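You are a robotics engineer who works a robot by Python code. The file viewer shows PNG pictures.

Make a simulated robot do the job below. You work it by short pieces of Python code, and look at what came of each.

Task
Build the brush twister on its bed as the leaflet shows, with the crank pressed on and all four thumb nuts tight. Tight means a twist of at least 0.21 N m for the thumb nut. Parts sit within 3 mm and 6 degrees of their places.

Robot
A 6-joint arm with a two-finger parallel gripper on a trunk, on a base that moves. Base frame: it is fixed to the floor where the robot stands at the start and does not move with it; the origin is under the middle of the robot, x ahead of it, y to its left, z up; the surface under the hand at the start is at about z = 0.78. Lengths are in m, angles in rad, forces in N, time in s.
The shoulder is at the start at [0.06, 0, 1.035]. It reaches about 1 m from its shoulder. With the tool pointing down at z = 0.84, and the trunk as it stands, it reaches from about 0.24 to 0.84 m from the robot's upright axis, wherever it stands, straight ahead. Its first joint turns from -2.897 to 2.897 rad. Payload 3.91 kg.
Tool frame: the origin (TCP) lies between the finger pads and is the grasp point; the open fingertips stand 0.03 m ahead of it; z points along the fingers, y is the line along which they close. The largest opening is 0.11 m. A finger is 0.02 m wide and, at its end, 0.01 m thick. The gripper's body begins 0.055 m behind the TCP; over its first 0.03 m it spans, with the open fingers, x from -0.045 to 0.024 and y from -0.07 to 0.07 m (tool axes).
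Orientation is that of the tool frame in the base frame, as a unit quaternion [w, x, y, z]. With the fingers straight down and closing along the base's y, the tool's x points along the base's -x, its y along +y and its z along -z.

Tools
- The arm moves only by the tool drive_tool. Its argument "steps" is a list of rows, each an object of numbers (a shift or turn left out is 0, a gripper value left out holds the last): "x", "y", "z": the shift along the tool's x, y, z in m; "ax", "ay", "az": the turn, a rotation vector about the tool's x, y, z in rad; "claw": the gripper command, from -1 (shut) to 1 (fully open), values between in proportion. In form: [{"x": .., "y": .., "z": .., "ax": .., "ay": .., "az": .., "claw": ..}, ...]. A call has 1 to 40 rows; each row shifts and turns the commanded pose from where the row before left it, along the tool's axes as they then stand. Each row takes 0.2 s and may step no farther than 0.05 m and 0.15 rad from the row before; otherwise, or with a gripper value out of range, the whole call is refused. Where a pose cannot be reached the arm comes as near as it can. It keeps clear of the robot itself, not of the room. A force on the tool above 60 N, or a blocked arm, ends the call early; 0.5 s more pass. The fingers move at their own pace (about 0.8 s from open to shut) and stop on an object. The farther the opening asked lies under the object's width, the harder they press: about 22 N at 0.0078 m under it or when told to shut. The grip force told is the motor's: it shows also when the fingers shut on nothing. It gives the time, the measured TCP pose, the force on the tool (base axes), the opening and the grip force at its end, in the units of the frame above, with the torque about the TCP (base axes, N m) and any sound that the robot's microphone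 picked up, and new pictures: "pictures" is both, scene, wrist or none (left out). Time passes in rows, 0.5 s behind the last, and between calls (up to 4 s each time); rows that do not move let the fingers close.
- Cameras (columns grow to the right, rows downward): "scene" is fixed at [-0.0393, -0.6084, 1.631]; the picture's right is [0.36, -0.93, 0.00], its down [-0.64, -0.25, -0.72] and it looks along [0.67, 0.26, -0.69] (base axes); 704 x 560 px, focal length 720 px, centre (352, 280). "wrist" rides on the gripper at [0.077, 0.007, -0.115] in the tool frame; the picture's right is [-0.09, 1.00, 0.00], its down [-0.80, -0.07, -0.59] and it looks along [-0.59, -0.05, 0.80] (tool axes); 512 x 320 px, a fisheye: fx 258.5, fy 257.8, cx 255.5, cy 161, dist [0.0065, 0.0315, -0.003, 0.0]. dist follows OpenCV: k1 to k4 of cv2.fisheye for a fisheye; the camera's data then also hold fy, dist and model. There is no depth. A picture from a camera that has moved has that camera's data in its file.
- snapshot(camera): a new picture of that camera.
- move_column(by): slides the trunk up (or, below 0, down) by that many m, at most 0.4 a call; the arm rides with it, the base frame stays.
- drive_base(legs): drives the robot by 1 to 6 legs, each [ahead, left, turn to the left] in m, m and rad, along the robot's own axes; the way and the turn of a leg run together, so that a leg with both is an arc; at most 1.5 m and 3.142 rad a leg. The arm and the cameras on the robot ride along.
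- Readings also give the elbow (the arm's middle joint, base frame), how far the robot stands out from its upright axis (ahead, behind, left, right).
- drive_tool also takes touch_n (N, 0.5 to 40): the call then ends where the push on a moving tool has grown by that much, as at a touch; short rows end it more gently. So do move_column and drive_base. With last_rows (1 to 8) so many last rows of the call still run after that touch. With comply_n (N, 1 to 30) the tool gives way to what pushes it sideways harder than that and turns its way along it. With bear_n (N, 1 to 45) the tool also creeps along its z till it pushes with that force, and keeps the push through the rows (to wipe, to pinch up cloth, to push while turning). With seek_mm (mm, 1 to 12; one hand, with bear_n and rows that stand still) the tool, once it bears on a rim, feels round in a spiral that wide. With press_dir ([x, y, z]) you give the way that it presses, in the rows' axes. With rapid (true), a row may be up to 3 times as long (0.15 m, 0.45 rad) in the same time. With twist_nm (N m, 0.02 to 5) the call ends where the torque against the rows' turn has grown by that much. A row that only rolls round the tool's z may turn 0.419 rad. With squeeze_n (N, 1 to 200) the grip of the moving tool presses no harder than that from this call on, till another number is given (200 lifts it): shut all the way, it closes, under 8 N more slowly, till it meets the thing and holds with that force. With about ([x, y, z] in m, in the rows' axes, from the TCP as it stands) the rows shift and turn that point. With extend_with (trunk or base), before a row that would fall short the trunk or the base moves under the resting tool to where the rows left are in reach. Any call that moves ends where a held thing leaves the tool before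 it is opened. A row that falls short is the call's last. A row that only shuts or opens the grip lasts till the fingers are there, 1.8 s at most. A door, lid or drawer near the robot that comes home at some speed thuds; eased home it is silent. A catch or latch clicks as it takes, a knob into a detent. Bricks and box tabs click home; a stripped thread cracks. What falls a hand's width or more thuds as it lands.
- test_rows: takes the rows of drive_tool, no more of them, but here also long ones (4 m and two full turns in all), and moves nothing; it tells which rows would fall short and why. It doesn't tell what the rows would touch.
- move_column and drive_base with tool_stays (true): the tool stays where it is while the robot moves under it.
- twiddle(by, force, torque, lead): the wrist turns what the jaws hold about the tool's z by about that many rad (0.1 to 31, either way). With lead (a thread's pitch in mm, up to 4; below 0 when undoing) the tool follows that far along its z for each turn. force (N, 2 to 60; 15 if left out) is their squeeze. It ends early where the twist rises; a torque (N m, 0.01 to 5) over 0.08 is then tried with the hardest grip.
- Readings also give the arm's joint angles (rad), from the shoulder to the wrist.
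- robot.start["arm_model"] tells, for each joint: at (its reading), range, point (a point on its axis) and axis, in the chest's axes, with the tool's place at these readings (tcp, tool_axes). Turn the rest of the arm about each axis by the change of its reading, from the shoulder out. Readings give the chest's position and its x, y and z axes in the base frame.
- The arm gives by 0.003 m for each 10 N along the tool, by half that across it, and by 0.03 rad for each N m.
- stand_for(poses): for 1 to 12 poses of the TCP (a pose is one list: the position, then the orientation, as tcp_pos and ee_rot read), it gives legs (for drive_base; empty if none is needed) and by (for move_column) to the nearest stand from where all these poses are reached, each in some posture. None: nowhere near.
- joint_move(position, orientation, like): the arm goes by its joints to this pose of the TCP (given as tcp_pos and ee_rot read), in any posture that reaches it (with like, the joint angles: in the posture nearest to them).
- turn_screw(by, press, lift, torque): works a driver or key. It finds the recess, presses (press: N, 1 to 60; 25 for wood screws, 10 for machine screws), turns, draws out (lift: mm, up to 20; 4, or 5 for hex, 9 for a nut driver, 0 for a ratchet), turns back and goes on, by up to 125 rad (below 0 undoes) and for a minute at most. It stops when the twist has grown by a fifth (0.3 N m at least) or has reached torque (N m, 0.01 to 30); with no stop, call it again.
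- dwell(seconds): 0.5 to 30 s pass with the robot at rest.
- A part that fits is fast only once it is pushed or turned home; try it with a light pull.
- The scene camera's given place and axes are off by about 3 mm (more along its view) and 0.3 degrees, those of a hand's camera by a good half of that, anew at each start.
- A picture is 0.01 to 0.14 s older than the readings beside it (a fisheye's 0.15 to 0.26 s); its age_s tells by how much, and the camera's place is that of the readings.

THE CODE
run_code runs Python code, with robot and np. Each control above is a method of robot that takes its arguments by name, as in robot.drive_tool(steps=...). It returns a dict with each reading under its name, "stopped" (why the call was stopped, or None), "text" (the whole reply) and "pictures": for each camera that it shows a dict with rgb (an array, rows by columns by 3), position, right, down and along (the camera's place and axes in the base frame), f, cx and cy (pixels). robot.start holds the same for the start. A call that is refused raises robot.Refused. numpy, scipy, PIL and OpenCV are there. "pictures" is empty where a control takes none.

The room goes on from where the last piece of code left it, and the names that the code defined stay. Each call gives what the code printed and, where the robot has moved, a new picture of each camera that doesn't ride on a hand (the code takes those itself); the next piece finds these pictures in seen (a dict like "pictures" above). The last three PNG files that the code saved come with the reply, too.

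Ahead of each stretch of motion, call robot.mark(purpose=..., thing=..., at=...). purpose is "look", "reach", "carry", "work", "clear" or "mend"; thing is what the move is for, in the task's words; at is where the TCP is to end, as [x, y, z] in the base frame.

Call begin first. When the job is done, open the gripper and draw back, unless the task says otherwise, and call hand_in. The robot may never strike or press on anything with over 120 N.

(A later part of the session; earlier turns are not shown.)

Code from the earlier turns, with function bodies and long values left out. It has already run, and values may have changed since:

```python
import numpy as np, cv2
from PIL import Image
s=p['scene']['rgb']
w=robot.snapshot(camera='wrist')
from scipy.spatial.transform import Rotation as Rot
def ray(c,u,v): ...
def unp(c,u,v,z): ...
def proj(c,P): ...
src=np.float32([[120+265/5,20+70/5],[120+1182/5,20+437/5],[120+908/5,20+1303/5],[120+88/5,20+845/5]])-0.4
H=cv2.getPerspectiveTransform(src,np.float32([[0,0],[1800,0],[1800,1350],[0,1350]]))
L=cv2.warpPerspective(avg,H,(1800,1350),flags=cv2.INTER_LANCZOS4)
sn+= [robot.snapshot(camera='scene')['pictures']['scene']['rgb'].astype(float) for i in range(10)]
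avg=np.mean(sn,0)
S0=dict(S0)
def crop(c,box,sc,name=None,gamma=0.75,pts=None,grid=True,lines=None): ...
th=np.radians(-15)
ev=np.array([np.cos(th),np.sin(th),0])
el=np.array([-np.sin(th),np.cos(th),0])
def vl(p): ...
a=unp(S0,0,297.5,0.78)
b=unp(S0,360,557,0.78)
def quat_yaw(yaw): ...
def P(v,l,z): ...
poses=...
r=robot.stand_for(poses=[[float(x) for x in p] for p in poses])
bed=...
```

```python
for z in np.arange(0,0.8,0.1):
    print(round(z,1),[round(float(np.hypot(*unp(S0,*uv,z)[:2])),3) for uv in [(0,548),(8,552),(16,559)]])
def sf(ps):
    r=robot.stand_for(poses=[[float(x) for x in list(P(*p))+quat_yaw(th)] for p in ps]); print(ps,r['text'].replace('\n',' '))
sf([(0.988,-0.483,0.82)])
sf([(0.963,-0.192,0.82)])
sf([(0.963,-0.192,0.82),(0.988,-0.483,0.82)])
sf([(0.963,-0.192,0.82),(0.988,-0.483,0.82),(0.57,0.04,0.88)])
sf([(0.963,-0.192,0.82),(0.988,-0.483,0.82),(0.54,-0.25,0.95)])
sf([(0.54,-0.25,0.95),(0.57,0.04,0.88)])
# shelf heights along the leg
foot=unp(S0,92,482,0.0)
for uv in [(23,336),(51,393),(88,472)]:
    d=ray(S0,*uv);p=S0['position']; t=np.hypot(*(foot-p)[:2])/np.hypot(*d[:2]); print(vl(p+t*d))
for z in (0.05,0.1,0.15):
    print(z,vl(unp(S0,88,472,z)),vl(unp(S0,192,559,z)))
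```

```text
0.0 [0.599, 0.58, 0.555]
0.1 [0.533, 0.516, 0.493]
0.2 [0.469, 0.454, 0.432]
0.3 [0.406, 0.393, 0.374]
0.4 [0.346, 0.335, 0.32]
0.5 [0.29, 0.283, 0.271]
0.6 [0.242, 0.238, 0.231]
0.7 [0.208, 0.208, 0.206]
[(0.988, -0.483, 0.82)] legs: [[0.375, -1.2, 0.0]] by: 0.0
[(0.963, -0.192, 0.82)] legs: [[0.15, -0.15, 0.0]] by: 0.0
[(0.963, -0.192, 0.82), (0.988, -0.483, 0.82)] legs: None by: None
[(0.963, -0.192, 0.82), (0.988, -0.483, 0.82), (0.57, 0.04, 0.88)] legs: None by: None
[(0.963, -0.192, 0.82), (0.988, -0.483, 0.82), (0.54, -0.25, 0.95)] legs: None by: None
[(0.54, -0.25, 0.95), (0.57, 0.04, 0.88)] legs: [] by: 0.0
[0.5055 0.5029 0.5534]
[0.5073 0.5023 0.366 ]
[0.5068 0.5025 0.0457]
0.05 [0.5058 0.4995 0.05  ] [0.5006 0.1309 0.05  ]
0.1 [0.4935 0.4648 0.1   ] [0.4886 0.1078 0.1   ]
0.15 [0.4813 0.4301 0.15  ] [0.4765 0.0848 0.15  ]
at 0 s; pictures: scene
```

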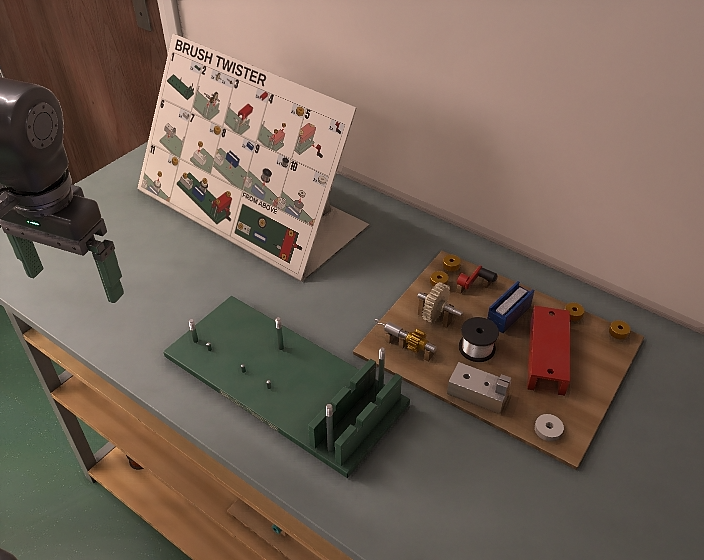

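```python
def sf(ps):
    r=robot.stand_for(poses=[[float(x) for x in list(P(*p))+quat_yaw(th)] for p in ps])
    lg=r.get('legs')
    print(ps,lg,r.get('by'), vl(np.array([lg[0][0],lg[0][1],0]))[:2] if lg else '')
for v in (0.90,0.94,0.97):
    for l in (-0.3,-0.4,-0.5,-0.6,-0.75): sf([(v,l,0.82)])
```

```text
[(0.9, -0.3, 0.82)] [[0.15, -0.15, 0.0]] 0.0 [ 0.1837 -0.1061]
[(0.9, -0.4, 0.82)] [[0.075, -0.3, 0.0]] 0.0 [ 0.1501 -0.2704]
[(0.9, -0.5, 0.82)] [[0.075, -0.3, 0.0]] 0.0 [ 0.1501 -0.2704]
[(0.9, -0.6, 0.82)] [[0.375, -1.2, 0.0]] 0.0 [ 0.6728 -1.0621]
[(0.9, -0.75, 0.82)] [[0.375, -1.2, 0.0]] 0.0 [ 0.6728 -1.0621]
[(0.94, -0.3, 0.82)] [[0.15, -0.15, 0.0]] 0.0 [ 0.1837 -0.1061]
[(0.94, -0.4, 0.82)] [[0.075, -0.3, 0.0]] 0.0 [ 0.1501 -0.2704]
[(0.94, -0.5, 0.82)] [[0.375, -1.2, 0.0]] 0.0 [ 0.6728 -1.0621]
[(0.94, -0.6, 0.82)] [[0.375, -1.2, 0.0]] 0.0 [ 0.6728 -1.0621]
[(0.94, -0.75, 0.82)] [[0.375, -1.2, 0.0]] 0.0 [ 0.6728 -1.0621]
[(0.97, -0.3, 0.82)] [[0.15, -0.15, 0.0], [0.0, 0.0, -0.262]] 0.0 [ 0.1837 -0.1061]
[(0.97, -0.4, 0.82)] [[0.45, -1.2, 0.0]] 0.0 [ 0.7452 -1.0426]
[(0.97, -0.5, 0.82)] [[0.375, -1.2, 0.0]] 0.0 [ 0.6728 -1.0621]
[(0.97, -0.6, 0.82)] [[0.375, -1.2, 0.0]] 0.0 [ 0.6728 -1.0621]
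[(0.97, -0.75, 0.82)] [[0.375, -1.2, 0.0]] 0.0 [ 0.6728 -1.0621]
at 0 s; pictures: scene
```

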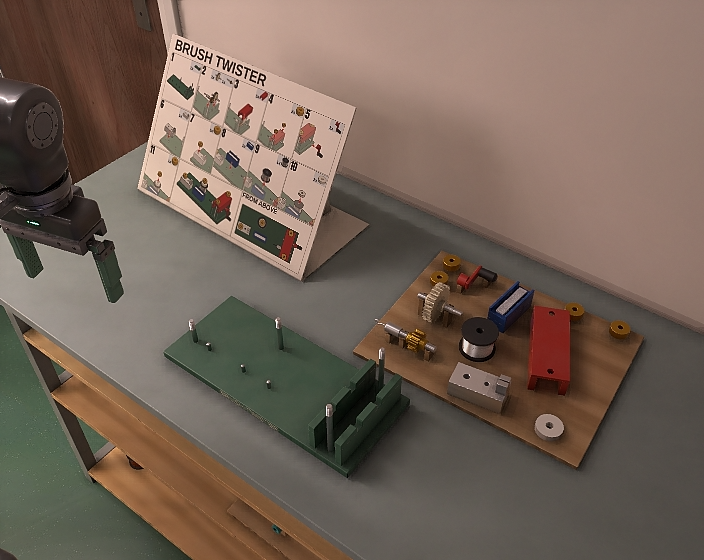

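```python
import pickle,json
LOG=[]
def wpic(n=4,tag=''):
    ps=[robot.snapshot(camera='wrist') for i in range(n)]
    c=dict(ps[-1]['pictures']['wrist']); c['rgb']=np.mean([p['pictures']['wrist']['rgb'].astype(float) for p in ps[(1 if n>2 else 0):]],0)
    c['tcp']=np.array(ps[-1].get('tcp_pos',LAST['tcp_pos'])); c['q']=np.array(ps[-1].get('ee_rot',LAST['ee_rot'])); c['tag']=tag
    return c
def spic(n=6):
    ps=[robot.snapshot(camera='scene') for i in range(n)]
    c=dict(ps[-1]['pictures']['scene']); c['rgb']=np.mean([p['pictures']['scene']['rgb'].astype(float) for p in ps],0)
    c['tcp']=np.array(LAST['tcp_pos']); c['q']=np.array(LAST['ee_rot'])
    return c
LAST=robot.start
W0=wpic(6,'start'); print(w.keys())
tgt=P(0.182,-0.275,0)[:2]-np.array([0.0024,0]); h=-0.33
a=np.cos(h)*tgt[0]+np.sin(h)*tgt[1]; l=-np.sin(h)*tgt[0]+np.cos(h)*tgt[1]
print(a,l)
robot.mark(purpose='reach',thing='wheel shaft on the parts tray',at=[0.5,-0.505,1.032])
r=robot.drive_base(legs=[[0,0,h-0.001],[float(a),float(l),0]]); LAST=r; print(r['text'])
W1=wpic(6,'after drive'); S1=spic()
crop(W1,(0,0,512,320),3,'a.png')
```

```text
dict_keys(['stopped', 'text', 'taken', 'pictures'])
0.1980470243188226 -0.2627355029228995
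t: 3.3
tcp_pos: [0.4965, -0.506, 1.0316]
ee_rot: [0.0, 0.165, 0.986, 0.0]
force: [0.9, -0.6, -0.4]
wrist_torque: [0.01, -0.02, -0.01]
finger_gap: 0.1102
gripper_force: 0.0
joint angles: [-0.03, 0.314, 0.0, 1.775, 0.0, 1.052, 0.03]
elbow: [0.2395, -0.3589, 1.4587]
trunk travel left (down, up): [-0.45, 0.09]
robot x, y, heading: [0.108, -0.3145, -0.333]
stands out: [0.48, 0.28, 0.28, 0.28]
chest position: [0.1028, -0.3125, 1.0359]
chest axes: [[0.9453, -0.3263, -0.0001], [0.3263, 0.9453, -0.0004], [0.0002, 0.0003, 1.0]]
at 3 s; pictures: scene, a.png
```

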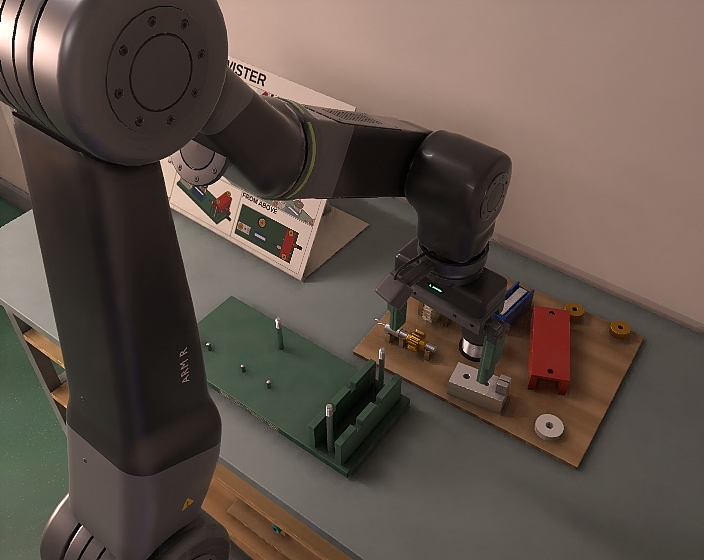

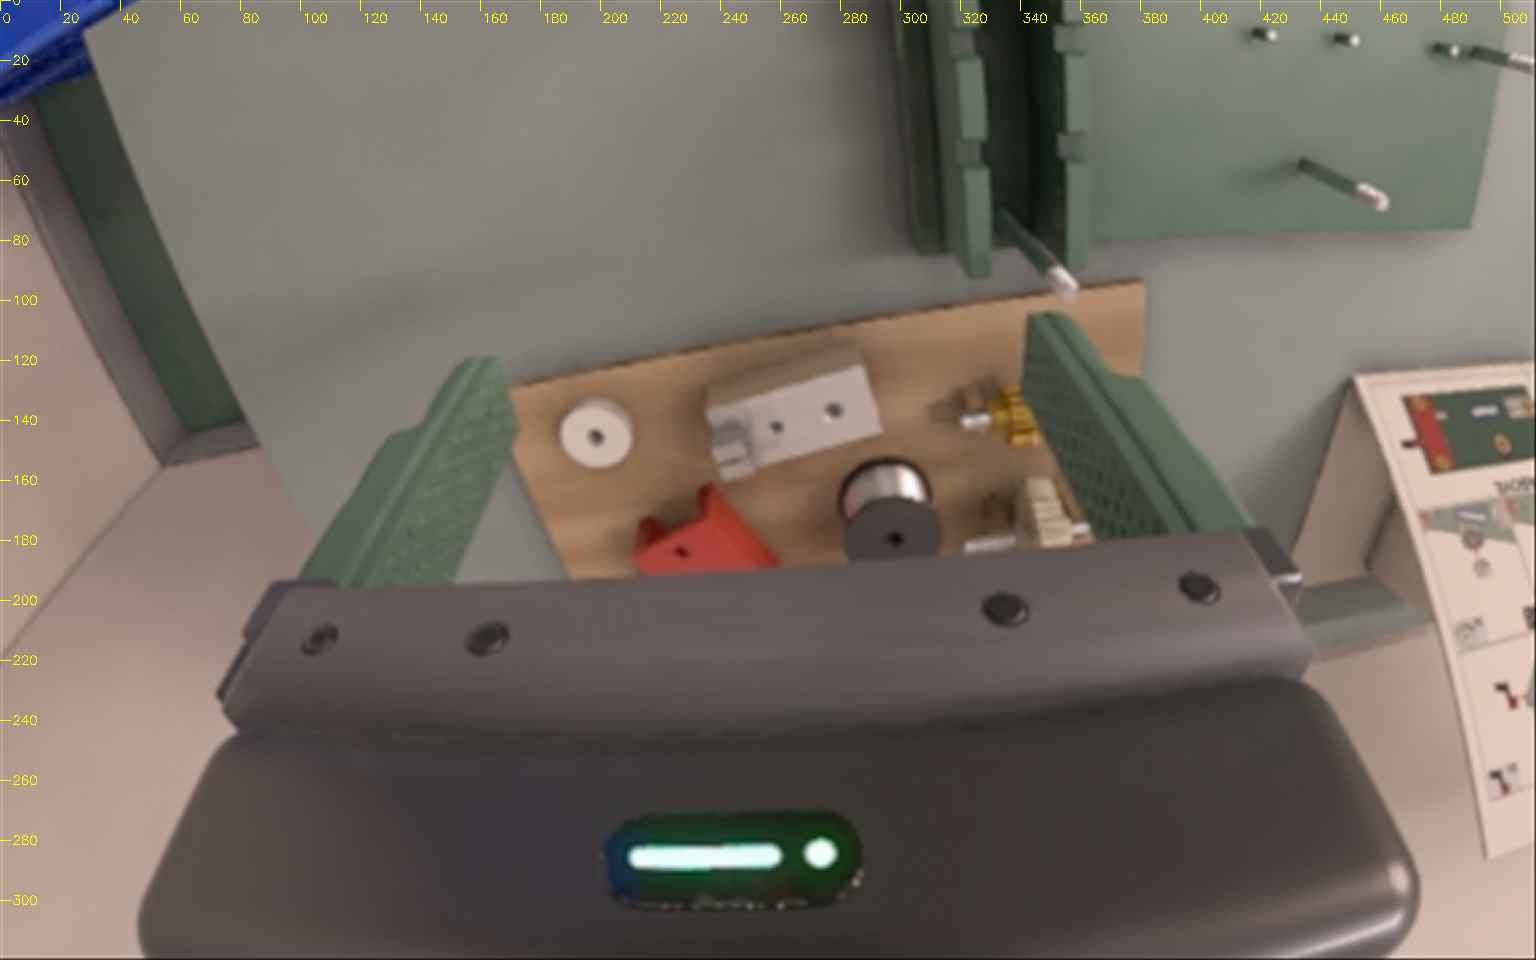

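```python
print(r['ee_rot'],r['tcp_pos'],{a:b for a,b in W1.items() if a!='rgb'})
crop(W1,(160,85,390,200),7,'a.png',gamma=0.9)
crop(W1,(290,0,512,110),7,'b.png',gamma=0.8)
crop(W0,(0,70,250,250),6,'c.png',gamma=0.7)
```

```text
[0.0, 0.165, 0.986, 0.0] [0.4965, -0.506, 1.0316] {'position': array([ 0.4251, -0.4757,  1.1463]), 'right': array([ 4.065e-01,  9.137e-01, -2.000e-04]), 'down': array([ 0.7349, -0.3268,  0.5943]), 'along': array([ 0.543 , -0.2417, -0.8042]), 'f': 258.5, 'cx': 255.5, 'cy': 161.0, 'fy': 257.8, 'dist': array([ 0.0065,  0.0315, -0.003 ,  0.    ]), 'model': 'fisheye', 'age_s': 0.228, 'tcp': array([ 0.4965, -0.506 ,  1.0316]), 'q': array([0.   , 0.165, 0.986, 0.   ]), 'tag': 'after drive'}
at 3 s; pictures: a.png, b.png, c.png
```

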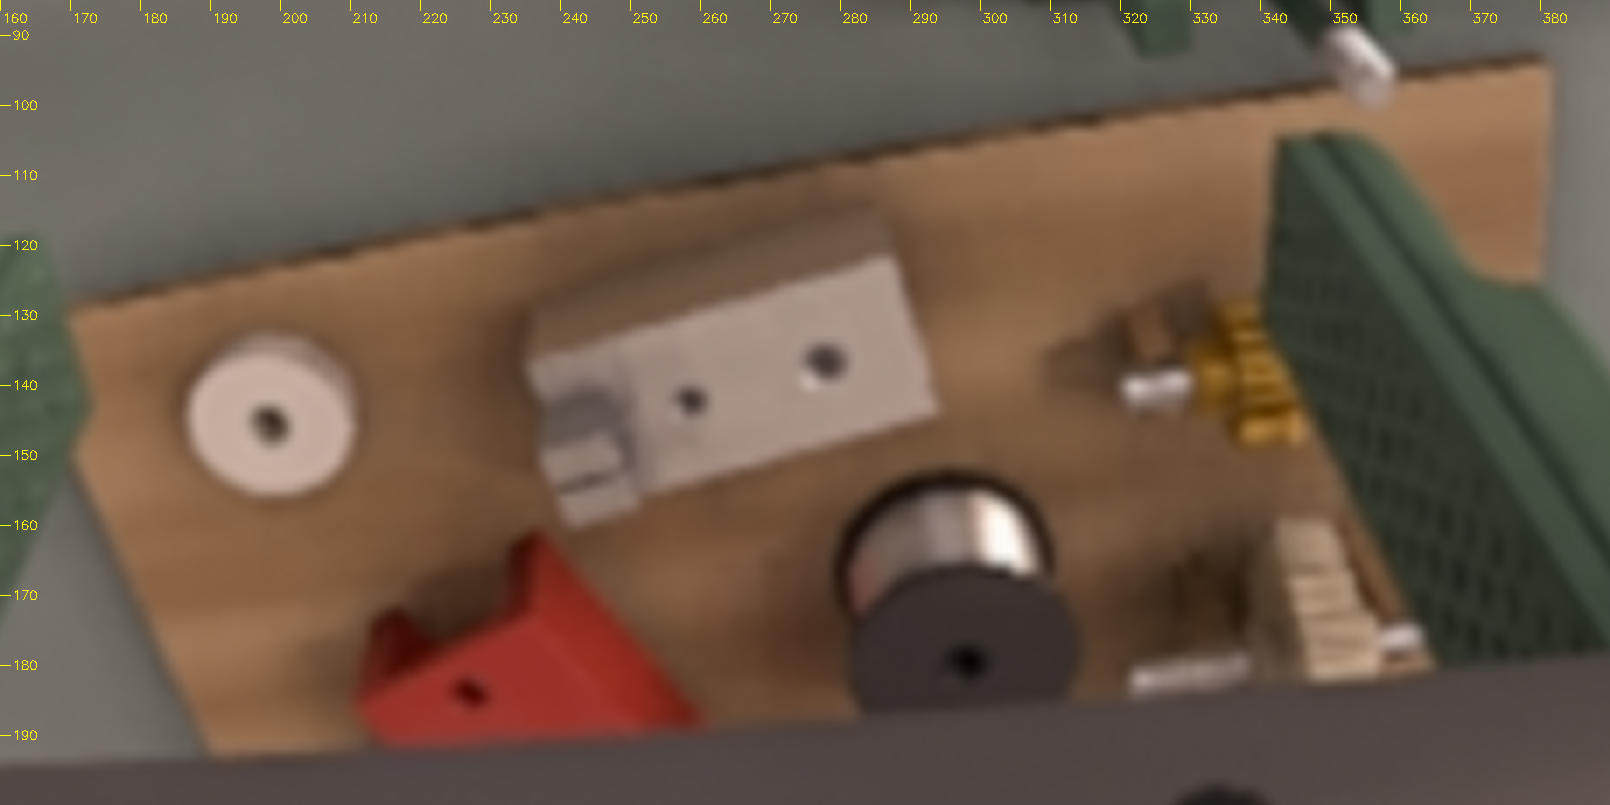

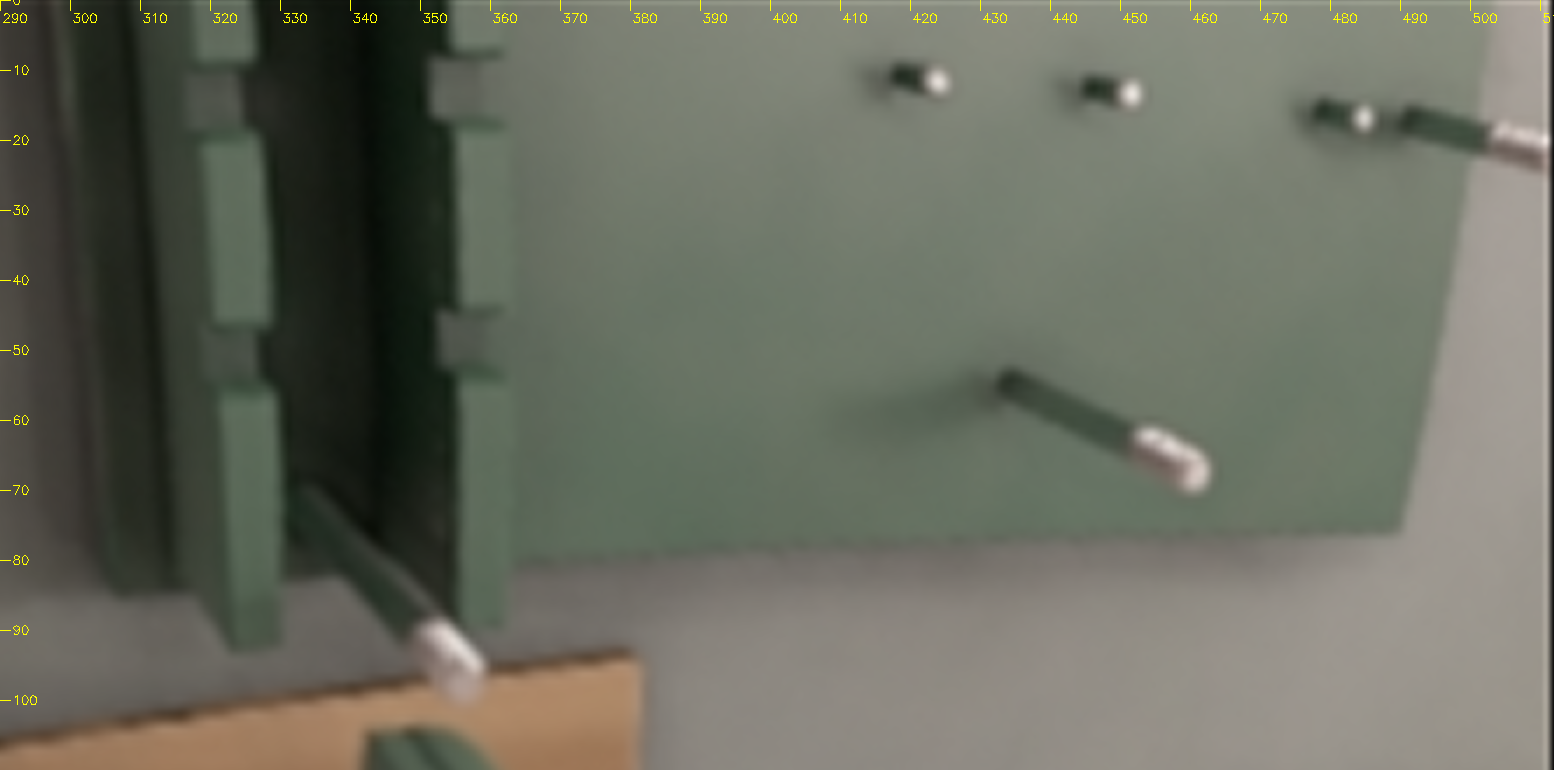

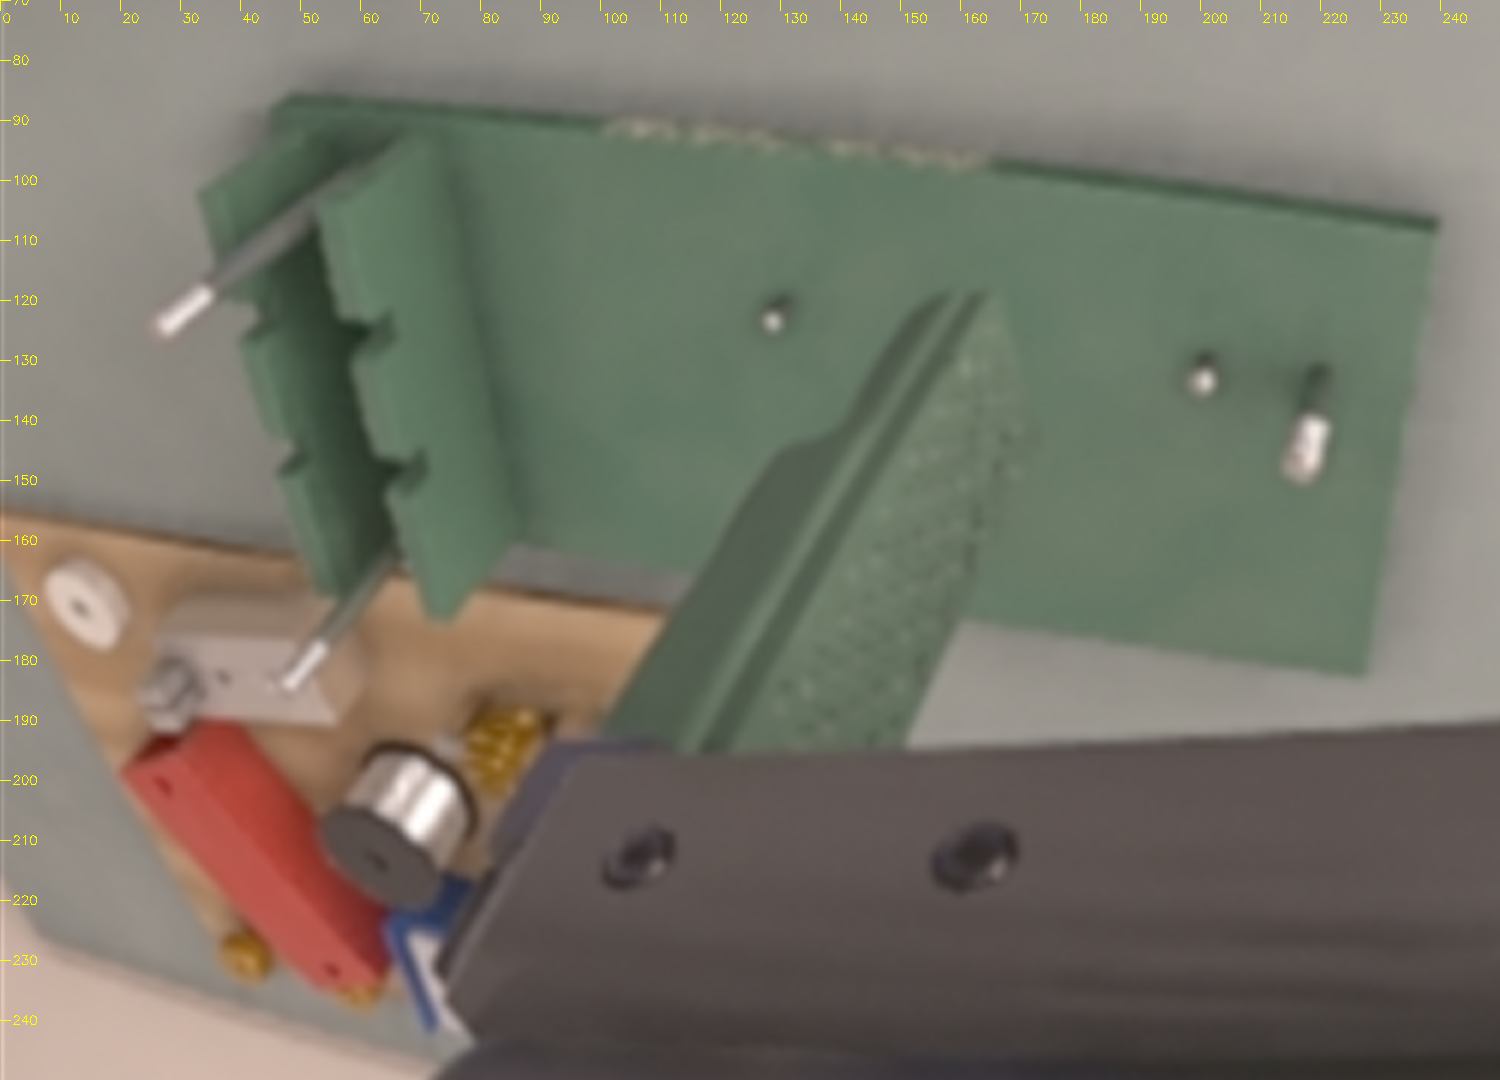

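```python
from scipy.optimize import least_squares
def cp(x0,y0,sc): return lambda X,Y:(x0+X/sc,y0+Y/sc)
VIEWS={'S':S0,'W0':W0,'W1':W1}
OBS=[]
def add(view,f,d,sig=0.5):
    for k,v in d.items(): OBS.append((view,k,np.array(f(*v)),sig))
add('S',cp(440,275,7),dict(washer=(763,1050),tbig=(185,705),tsm=(324,758),tBL=(128,604),tFL=(58,741),tFR=(432,880),spool=(277,385),covN=(771,670),covF=(780,266),nut3=(941,236),nut4=(1261,361)))
add('S',cp(295,335,9),dict(R0L=(354,960),R0R=(411,993),R1L=(497,799),R1R=(553,830),R2L=(548,742),R2R=(604,772),R3L=(682,597),R3R=(738,628),R4L=(729,543),R4R=(782,571),R5L=(905,342),R5R=(957,371),
  L0L=(114,806),L0R=(167,838),L2R=(367,625),L3L=(445,456),L3R=(498,486),L4L=(493,406),L4R=(545,433),L5L=(675,213),L5R=(724,238),trayFL=(518,145),bedFR=(470,1243),bedBR=(1032,577),sF=(304,636),sB=(783,124)))
add('S',cp(0,270,4),dict(bedFL=(653,328),bedBL=(926,102),sL=(763,203),sS=(1110,195),p1=(832,295),p2=(968,382),p3=(1073,445)),0.7)
add('W1',cp(160,85,7),dict(washer=(270,423),tbig=(822,364),tsm=(690,401),tFL=(892,255),tBL=(938,411),tFR=(528,362),spool=(966,660),covN=(469,692),trayFL=(1553,64)))
add('W1',cp(290,0,7),dict(R1R=(196,63),R1L=(258,60),R2R=(201,136),R2L=(265,133),R3R=(214,327),R3L=(274,325),R4R=(219,391),R4L=(278,389),R5R=(232,652),R5L=(282,650),
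  L2R=(455,127),L3R=(459,314),L3L=(509,312),L4R=(459,379),L4L=(509,377),L5R=(458,633),L5L=(505,630),bedBL=(1402,532),bedBR=(110,595),sB=(468,683),sS=(1196,473),p1=(1365,118),p2=(1131,93),p3=(938,82)))
add('W0',cp(0,70,6),dict(washer=(81,608),tsm=(224,677),tBL=(338,724),spool=(377,861),covN=(164,786),covF=(332,970),bedFL=(1440,232),bedBL=(1367,677),sL=(1301,468),p1=(1203,382),p3=(772,321),sF=(162,329),sB=(287,683),R0R=(198,192),L0R=(316,204),bedFR=(272,110)),0.7)
def corr(c,x):
    # x: dpos(3), drot(3) in the camera's axes
    B=np.stack([c['right'],c['down'],c['along']],1); U,_,Vt=np.linalg.svd(B); B=U@Vt
    o=dict(c); o['position']=np.array(c['position'])+B@x[:3]; B2=B@Rot.from_rotvec(x[3:6]).as_matrix()
    o['right'],o['down'],o['along']=B2.T; return o
CAL={'S':np.zeros(6),'W':np.zeros(6)}; PTS={}; VN={}
def cam(c,name=None):
    if c.get('model')=='fisheye':
        x=CAL['W']+(VN.get(name,0) if name else 0); return corr(c,x)
    return corr(c,CAL['S'])
def tri(obs):
    A=np.zeros((3,3));b=np.zeros(3)
    for c,uv in obs:
        d=ray(c,*uv);M=np.eye(3)-np.outer(d,d);A+=M;b+=M@c['position']
    return np.linalg.solve(A,b)
def BA(extra=None,verbose=True):
    global PTS
    names=[k for k in dict.fromkeys(o[1] for o in OBS) if sum(o[1]==k for o in OBS)>1]
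    wv=[k for k in VIEWS if VIEWS[k].get('model')=='fisheye']
    X0=np.array([tri([(cam(VIEWS[o[0]]),o[2]) for o in OBS if o[1]==k]) for k in names])
    ob=[o for o in OBS if o[1] in names]
    idx={v:[i for i,o in enumerate(ob) if o[0]==v] for v in VIEWS}
    pi=np.array([names.index(o[1]) for o in ob]); uv=np.array([o[2] for o in ob]); sg=np.array([o[3] for o in ob])
    n0=12+6*len(wv)
    def f(x,raw=False):
        X=x[n0:].reshape(-1,3); e=np.zeros((len(ob),2))
        for v in VIEWS:
            if not idx[v]: continue
            c=corr(VIEWS[v],x[6:12]+x[12+6*wv.index(v):18+6*wv.index(v)]) if v in wv else corr(VIEWS[v],x[:6])
            e[idx[v]]=proj(c,X[pi[idx[v]]])-uv[idx[v]]
        if raw: return e
        pr=[x[:6]/[.003,.003,.005,.005,.005,.005],x[6:12]/[.0018,.0018,.0025,.003,.003,.003],x[12:n0]/np.tile([.0005]*3+[.0007]*3,len(wv))]
        if extra: pr.append(np.array(extra(dict(zip(names,X)),x)))
        return np.concatenate([(e/sg[:,None]).ravel()]+pr)
    s=least_squares(f,np.concatenate([CAL['S'],CAL['W'],np.zeros(6*len(wv)),X0.ravel()]),loss='soft_l1',f_scale=2,x_scale=0.001)
    x=s.x; CAL['S']=x[:6];CAL['W']=x[6:12]
    for i,v in enumerate(wv): VN[v]=x[12+6*i:18+6*i]
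    PTS=dict(zip(names,x[n0:].reshape(-1,3))); e=f(x,True)
    C=np.sqrt(np.diag(np.linalg.inv(s.jac.T@s.jac)))
    print('S',(x[:6]*1e3).round(2),'+-',(C[:6]*1e3).round(1));print('W',(x[6:12]*1e3).round(2),'+-',(C[6:12]*1e3).round(1));print('rms',np.sqrt((e**2).mean()))
    print('bad',[(o[0],o[1],ee.round(1)) for o,ee in zip(ob,e) if np.abs(ee).max()>1.1])
    if verbose:
        for i,k in enumerate(names): print(k,(vl(PTS[k])*1e3).round(1),(C[n0+3*i:n0+3*i+3]*1e3).round(1))
BA()
```

```text
S [-0.99  0.87  4.61 -2.91  0.1   1.52] +- [2.3 2.5 2.9 2.7 2.6 2.2]
W [ 0.19  0.5  -0.74  0.36  0.72  1.74] +- [1.6 1.7 2.4 2.7 2.4 1.8]
rms 0.14350643721683792
bad []
washer [ 739.7 -474.6  802.4] [3.  2.2 3.4]
tbig [ 731.6 -347.8  823.7] [3.7 2.1 4.5]
tsm [ 737.4 -376.5  822.1] [3.  2.1 3.3]
tBL [ 748.8 -324.4  821.7] [3.1 2.1 3.3]
tFL [ 709.7 -330.9  821.5] [3.6 2.  4.6]
tFR [ 721.6 -408.4  824.1] [3.1 2.1 3.8]
spool [ 811.  -323.4  832.7] [3.4 2.2 3.3]
covN [ 806.4 -440.   827.4] [3.3 2.3 3.4]
covF [ 911.  -393.2  827.7] [3.9 2.5 3.7]
R0R [ 523.6 -281.8  845.6] [2.4 1.9 2.9]
R1L [ 557.2 -271.8  845. ] [2.4 1.9 3.3]
R1R [ 556.8 -282.3  846.6] [2.4 1.9 3.2]
R2L [ 569.5 -271.8  845. ] [2.5 1.9 3.4]
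R2R [ 568.8 -282.7  847.2] [2.5 1.9 3.3]
R3L [ 602.8 -272.1  843.7] [2.7 2.  3.7]
R3R [ 601.8 -283.   845.9] [2.7 2.  3.6]
R4L [ 613.9 -272.6  845.5] [2.8 2.  3.8]
R4R [ 612.4 -283.5  848.7] [2.7 2.  3.7]
R5L [ 664.1 -272.   841.8] [3.5 2.1 4.7]
R5R [ 662.8 -282.1  843.6] [3.4 2.  4.5]
L0R [ 523.6 -238.1  845.9] [2.4 1.9 2.8]
L2R [ 569.9 -239.   846.1] [2.5 2.  3.4]
L3L [ 603.  -228.9  843.9] [2.8 2.1 3.8]
L3R [ 602.8 -238.7  844.6] [2.8 2.1 3.7]
L4L [ 614.8 -229.1  844.2] [2.9 2.1 3.9]
L4R [ 614.1 -239.3  846.1] [2.9 2.1 3.9]
L5L [ 665.4 -227.4  839.7] [3.8 2.3 5.1]
L5R [ 664.  -237.8  842.3] [3.7 2.3 5. ]
trayFL [ 696.8 -173.2  789.2] [4.7 2.9 6.4]
bedFR [ 520.3 -294.3  796.8] [2.5 1.9 3. ]
bedBR [ 664.9 -297.4  801.3] [3.3 2.1 4.5]
sF [ 535.5 -255.   894.3] [2.4 1.9 2.7]
sB [ 650.2 -255.8  895. ] [2.6 2.  2.8]
bedFL [521.9  52.  796.6] [3.  2.2 3.5]
bedBL [669.1  50.2 798.6] [3.  2.4 3. ]
sL [565.4  27.3 844. ] [2.9 2.2 3.2]
sS [631.2 -86.8 863. ] [3.3 3.  4. ]
p1 [565.3  -2.1 811.8] [2.7 2.2 2.8]
p2 [564.8 -70.8 810.6] [2.8 2.8 3.8]
p3 [ 564.9 -121.   811.2] [2.5 2.1 2.8]
at 3 s; pictures: none, as the robot has not moved
```

```python
def Rq(q): return Rot.from_quat([q[1],q[2],q[3],q[0]]).as_matrix()
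def T2B(c,p): return c['tcp']+np.asarray(p)@Rq(c['q']).T
S0['tcp']=np.array(robot.start['tcp_pos']);S0['q']=np.array(robot.start['ee_rot'])
tips=[(sx*0.01,sy*y,0.03) for sx in(1,-1) for sy in(1,-1) for y in (0.0551,0.0651)]
def hs(*ims,name='a.png'):
    h=max(i.shape[0] for i in ims); Image.fromarray(np.hstack([np.pad(i,((0,h-i.shape[0]),(0,6),(0,0))) for i in ims])).save(name)
c=cam(W1,'W1'); c0=cam(W0,'W0')
hs(crop(c,(130,105,190,165),12,pts=T2B(c,tips)),crop(c,(325,90,385,150),12,pts=T2B(c,tips)),name='a.png')
c=cam(S0); c1=cam(S1)
hs(crop(c,(5,240,55,290),12,pts=T2B(c,tips)),crop(c,(90,262,140,312),12,pts=T2B(c,tips)),name='b.png')
hs(crop(c1,(372,295,422,345),12,pts=T2B(c1,tips)),crop(c1,(460,345,510,395),12,pts=T2B(c1,tips)),name='c.png')
```

```text
at 3 s; pictures: a.png, b.png, c.png
```

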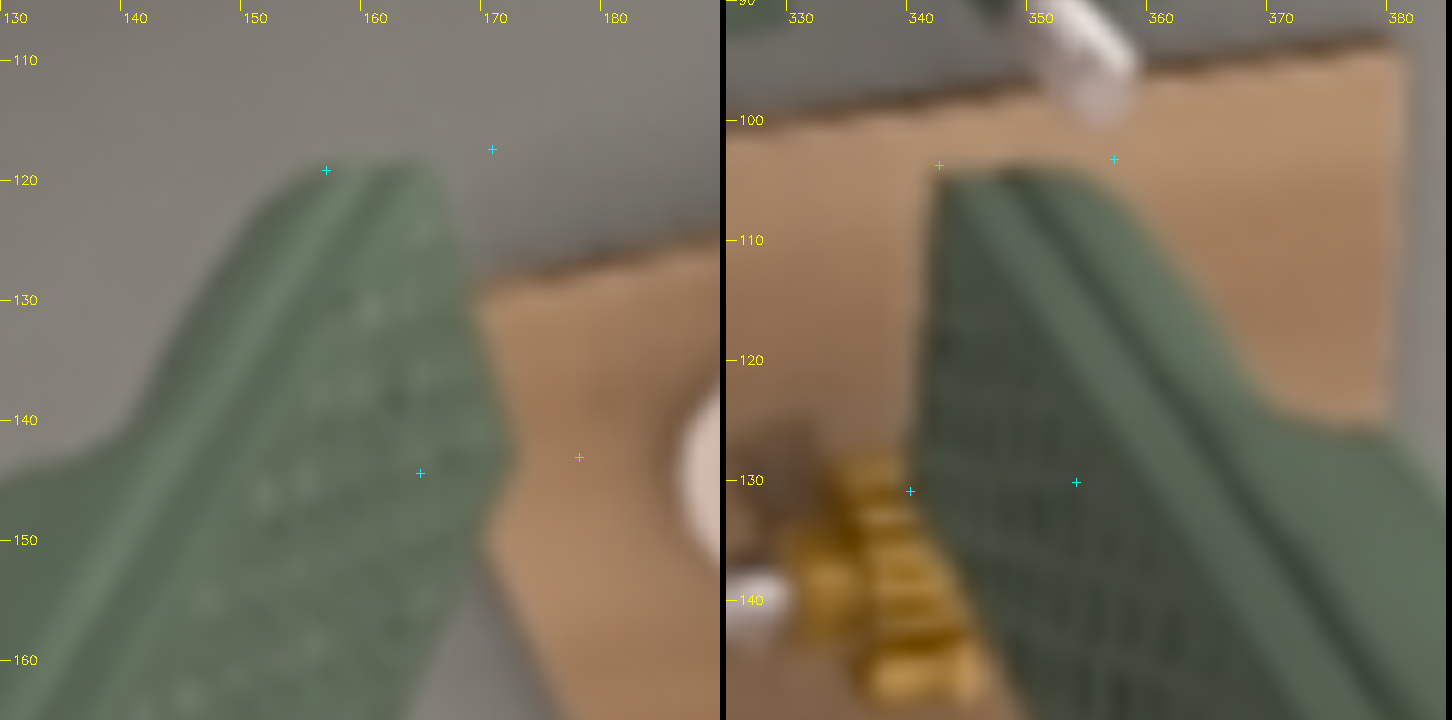

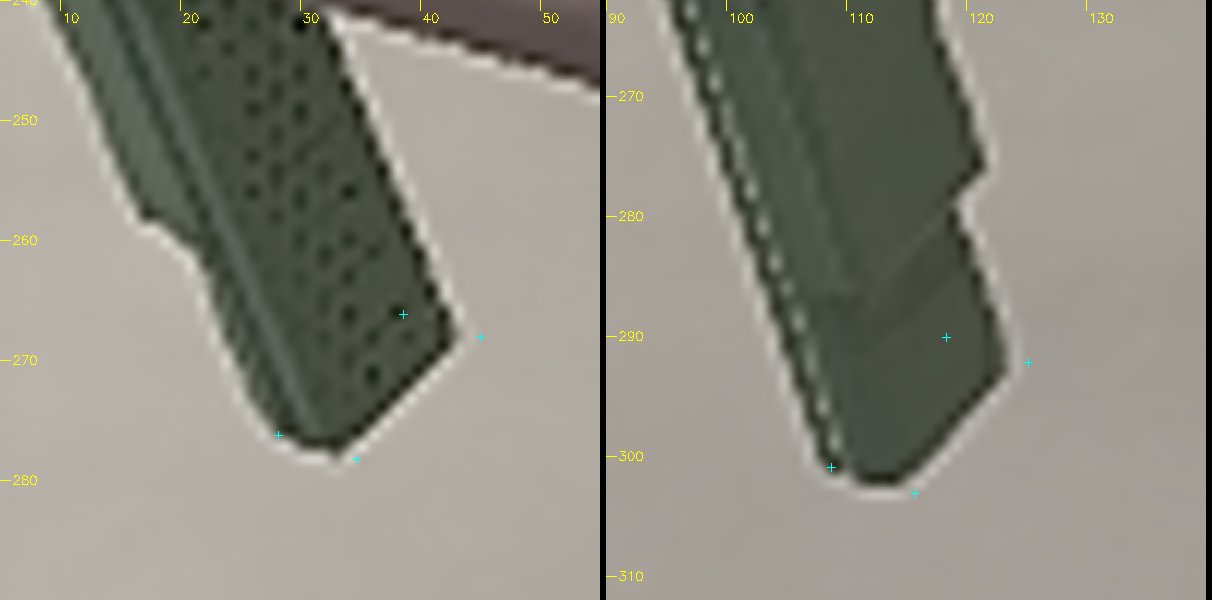

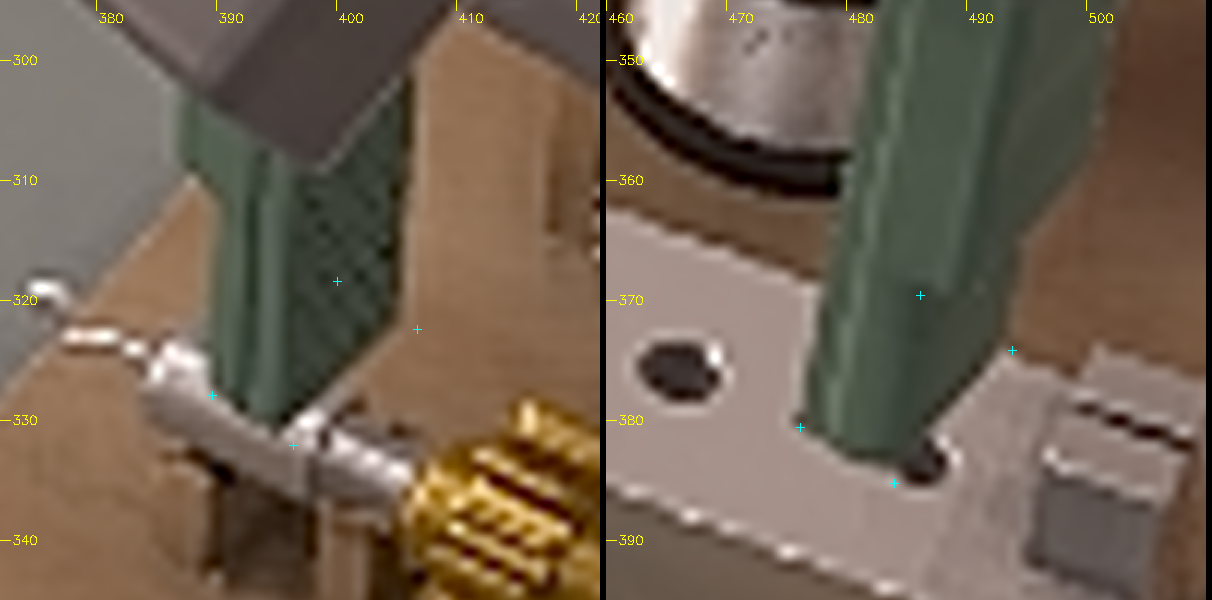

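```python
FOBS=[(W1,(1,-1),(166.0,118.6),0.5),(W1,(-1,-1),(173.3,143.2),0.6),(W1,(1,1),(342.5,104.4),0.4),(W1,(-1,1),(340.3,130.6),0.6),
 (S0,(1,1),(33.1,278.0),0.5),(S0,(-1,1),(43.3,268.2),0.5),(S0,(1,-1),(107.9,301.0),0.7),(S1,(1,1),(395.2,331.2),0.7),(S1,(-1,1),(405.3,321.6),0.7),(S1,(1,-1),(476.3,380.3),0.6)]
def extra(X,x):
    e=[]
    def same(keys,ax,s):
        v=np.array([X[k]@ax for k in keys if k in X]); e.extend((v-v.mean())/s)
    ez=np.array([0,0,1.])
    same([k for k in X if k[0] in 'LR' and k[1].isdigit()],ez,0.0001)
    same(['bedFL','bedBL','bedFR','bedBR'],ez,0.0001); same(['p1','p2','p3'],ez,0.001); same(['sF','sB'],ez,0.0002)
    same(['tbig','tsm','tBL','tFL','tFR'],ez,0.0001); same(['covN','covF'],ez,0.0001); same(['nut1','nut2','nut3','nut4','nut4'],ez,0.0001) if 'nut1' in X else None
    # fingers: visual half gap is solved for on the side
    def fr(g):
        o=[]
        for c,(sx,sy),uv,s in FOBS:
            cc=corr(c,x[6:12] if c.get('model')=='fisheye' else x[:6])
            o.extend((proj(cc,T2B(c,(sx*0.0096,sy*(c.get('gap',0.1102)/2+g),0.0298)))-uv)/s)
        return np.array(o+[(g-0.0005)/0.0008])
    a=fr(0);b=fr(0.001)-a; g=-(a@b)/(b@b); extra.g=g; e.extend(a+g*b); extra.r=a+g*b
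    return e
BA(extra); print(extra.g,extra.r.round(1))
```

```text
S [ 0.44  1.19  6.26 -2.92 -0.54  2.79] +- [1.9 2.  1.3 2.3 2.1 1.1]
W [ 2.1   0.01  2.27 -0.3  -0.08  1.66] +- [0.4 0.4 0.9 2.2 1.7 1.3]
rms 0.19849363354682875
bad []
washer [ 742.1 -474.3  799.1] [1.5 1.  2.1]
tbig [ 735.  -346.9  818.9] [1.4 0.8 1.7]
tsm [ 739.7 -375.9  818.9] [1.3 0.8 1.7]
tBL [ 750.9 -323.8  818.9] [1.4 0.8 1.7]
tFL [ 711.6 -330.3  818.9] [1.3 0.7 1.7]
tFR [ 725.1 -407.8  818.9] [1.3 0.8 1.7]
spool [ 813.5 -322.7  829.4] [2.  0.8 2.2]
covN [ 808.8 -439.6  824.3] [1.7 1.  2. ]
covF [ 913.8 -392.8  824.3] [2.1 1.2 2. ]
R0R [ 525.6 -280.9  842.4] [0.9 0.7 1.2]
R1L [ 559.1 -271.1  842.4] [0.8 0.6 1.2]
R1R [ 559.1 -281.1  842.4] [0.8 0.6 1.2]
R2L [ 571.4 -271.   842.4] [0.9 0.6 1.2]
R2R [ 571.4 -281.3  842.4] [0.9 0.6 1.2]
R3L [ 604.3 -271.8  842.4] [0.9 0.6 1.2]
R3R [ 604.1 -282.   842.4] [0.9 0.6 1.2]
R4L [ 616.  -271.8  842.4] [1.  0.7 1.2]
R4R [ 615.8 -281.7  842.4] [1.  0.6 1.2]
R5L [ 664.3 -272.4  842.4] [1.1 0.7 1.2]
R5R [ 664.  -281.9  842.4] [1.1 0.6 1.2]
L0R [ 525.8 -237.1  842.4] [0.9 0.7 1.2]
L2R [ 572.2 -237.8  842.4] [0.9 0.6 1.2]
L3L [ 604.6 -228.6  842.4] [1.  0.7 1.2]
L3R [ 604.6 -238.1  842.4] [0.9 0.6 1.2]
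L4L [ 616.5 -228.7  842.4] [1.  0.7 1.2]
L4R [ 616.5 -238.2  842.4] [1.  0.6 1.2]
L5L [ 664.5 -228.9  842.4] [1.1 0.7 1.2]
L5R [ 664.5 -238.2  842.4] [1.1 0.7 1.2]
trayFL [ 699.  -172.4  786.3] [4.  2.  5.8]
bedFR [ 522.  -293.6  794.3] [1.  0.7 1.4]
bedBR [ 669.  -295.7  794.3] [1.1 0.7 1.4]
sF [ 537.4 -254.2  891.5] [1.  0.7 1.3]
sB [ 652.6 -254.8  891.6] [1.  0.6 1.3]
bedFL [523.6  53.6 794.3] [1.2 1.  1.4]
bedBL [672.1  52.4 794.3] [1.4 1.1 1.4]
sL [567.7  29.1 840.7] [1.6 0.9 2.1]
sS [633.5 -85.7 859.9] [2.2 2.2 3.3]
p1 [ 5.677e+02 -4.000e-01  8.079e+02] [1.1 0.9 1.4]
p2 [566.9 -69.9 807.7] [1.1 1.2 1.6]
p3 [ 567.1 -119.8  807.8] [1.  0.8 1.4]
0.629273992652801 [ 0.2 -0.4  0.2  0.4  0.4 -0.5 -0.   0.3  0.3 -0.1 -0.2 -0.   0.5 -0.3
  0.6  0.1  0.4  0.5  0.3 -0.   0.2]
at 3 s; pictures: none, as the robot has not moved
```

```python
cS=cam(S0); c1=cam(W1,'W1')
f=cp(365,245,10)
def mm(p): return (vl(np.asarray(p))*1e3).round(1)
wl=tri([(cS,f(533,492)),(c1,(362.3,176.2))]); wr=tri([(cS,f(965,688)),(c1,(322,182.2))])
print('wheel L,R',mm(wl),mm(wr),np.linalg.norm(wl-wr))
sr=tri([(cS,f(690,1035)),(c1,(320.8,140.8))]); print('spindle R',mm(sr))
for nm,q in dict(chuckL=(205,810),chuckR=(345,870),hook=(125,778)).items(): print(nm,mm(unp(cS,*f(*q),sr[2])))
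print('wheel face centre',mm(unp(cS,*f(745,590),wl[2])))
for z in (0.80,0.805,0.81): print(z,'hub L',mm(unp(cS,*f(945,330),z)),'handle end',mm(unp(cS,*f(1293,322),z)),'nut1',mm(unp(cS,*f(863,150),z)),'nut2',mm(unp(cS,*f(738,315),z)))
CMD={'p':np.array(LAST['tcp_pos']),'R':Rot.from_euler('z',-0.333).as_matrix()@np.diag([-1.,1,-1])}
def Ryaw(deg): return Rot.from_euler('z',th+np.radians(deg)).as_matrix()@np.diag([-1.,1,-1])
def claw(gap): return float(np.clip(gap/0.11*2-1,-1,1))
def rows_for(wps,step=0.04,astep=0.14,ease=True):
    """wps: list of (pos,R or None,claw or None). Straight pieces, corners rounded, slower at the end."""
    p0=CMD['p'].copy();R0=CMD['R'].copy();rows=[];pc=p0.copy();Rc=R0.copy()
    for wi,(p,R,cl) in enumerate(wps):
        p=np.asarray(p,float);R=R0 if R is None else R
        rv=Rot.from_matrix(R0.T@R).as_rotvec(); d=np.linalg.norm(p-p0)
        n=max(1,int(np.ceil(max(d/step,np.linalg.norm(rv)/astep)-1e-6)))
        ts=list(np.arange(1,n+1)/n)
        if ease and wi==len(wps)-1 and d/n>0.012: ts=ts[:-1]+[1-0.3/n,1.0]
        for t in ts:
            pn=p0+(p-p0)*t;Rn=R0@Rot.from_rotvec(rv*t).as_matrix()
            s=Rc.T@(pn-pc);a=Rot.from_matrix(Rc.T@Rn).as_rotvec()
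            row=dict(zip(('x','y','z','ax','ay','az'),[float(x) for x in (*s,*a)]))
            if cl is not None: row['claw']=cl
            rows.append(row);pc=pn;Rc=Rn
        p0=p;R0=R
    return rows,pc,Rc
def yawof(R): return np.degrees(np.arctan2(-R[1,0],-R[0,0])-th)
def show(r):
    R=Rq(r['ee_rot']); F=np.array(r['force']); T=np.array(r['wrist_torque'])
    print('t',r['t'],'stop:',r['stopped'],'| tcp',mm(r['tcp_pos']),'cmd',mm(CMD['p']),'yaw %.2f'%yawof(R),'tilt',(np.degrees([R[:,2]@ev,R[:,2]@el])).round(2),'F',vl(F).round(1),'T',vl(T).round(2),'gap',r['finger_gap'],'gf',r['gripper_force'])
    known=('t:','tcp_pos','ee_rot','force:','wrist_torque','finger_gap','gripper_force','joint angles','elbow','trunk travel','robot x','stands out','chest')
    for ln in r['text'].split('\n'):
        if not ln.startswith(known): print('   >',ln)
def go(wps,step=0.04,astep=0.14,ease=True,tail=[],**kw):
    global LAST
    rows,p,R=rows_for(wps,step,astep,ease); rows+=tail
    r=robot.drive_tool(steps=rows,**kw); LAST=r; CMD['p']=p;CMD['R']=R; LOG.append((p,R,r)); show(r); return r
def sync(R=False):
    CMD['p']=np.array(LAST['tcp_pos'])
    if R: CMD['R']=Rq(LAST['ee_rot'])
def mark(purpose,thing,at): robot.mark(purpose=purpose,thing=thing,at=[float(x) for x in at])
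def Pm(v,l,z): return P(v/1e3,l/1e3,z/1e3)
```

```text
wheel L,R [ 772.9 -236.9  887. ] [ 834.4 -281.1  820.8] 0.1006359068400887
spindle R [ 753.7 -281.6  815.6]
chuckL [ 748.6 -198.5  815.6]
chuckR [ 750.9 -222.5  815.6]
hook [ 746.9 -184.9  815.6]
wheel face centre [ 774.  -271.9  887. ]
0.8 hub L [ 921.8 -229.3  800. ] handle end [ 957.5 -275.   800. ] nut1 [ 952.1 -195.7  800. ] nut2 [ 904.7 -199.7  800. ]
0.805 hub L [ 917.  -231.5  805. ] handle end [ 952.4 -276.9  805. ] nut1 [ 947.1 -198.2  805. ] nut2 [ 900.  -202.1  805. ]
0.81 hub L [ 912.1 -233.8  810. ] handle end [ 947.4 -278.9  810. ] nut1 [ 942.1 -200.6  810. ] nut2 [ 895.2 -204.5  810. ]
at 3 s; pictures: none, as the robot has not moved
```

```python
print(mm(unp(cS,*f(533,492),0.821)),mm(unp(cS,*f(965,688),0.821)),mm(unp(cS,*f(745,590),0.821)))
mark('reach','wheel shaft',Pm(832,-240,863))
r=go([(Pm(818,-240,945),Ryaw(2),1.0)])
W2=wpic(5,'above wheel'); VIEWS['W2']=W2
crop(W2,(0,0,512,200),3,'a.png')
crop(W2,(185,10,365,195),7,'b.png')
```

```text
[ 831.  -204.7  821. ] [ 834.1 -281.2  821. ] [ 832.3 -243.   821. ]
t 5.9 stop: None | tcp [ 817.7 -241.1  945.8] cmd [ 818. -240.  945.] yaw 1.90 tilt [ 0.24 -0.08] F [-0.3  0.3  0.4] T [ 0.01  0.01 -0.02] gap 0.1102 gf 0.0
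   > joints allow a turn about the tool's z of: [2.793, -3.142]
at 6 s; pictures: scene, a.png, b.png
```

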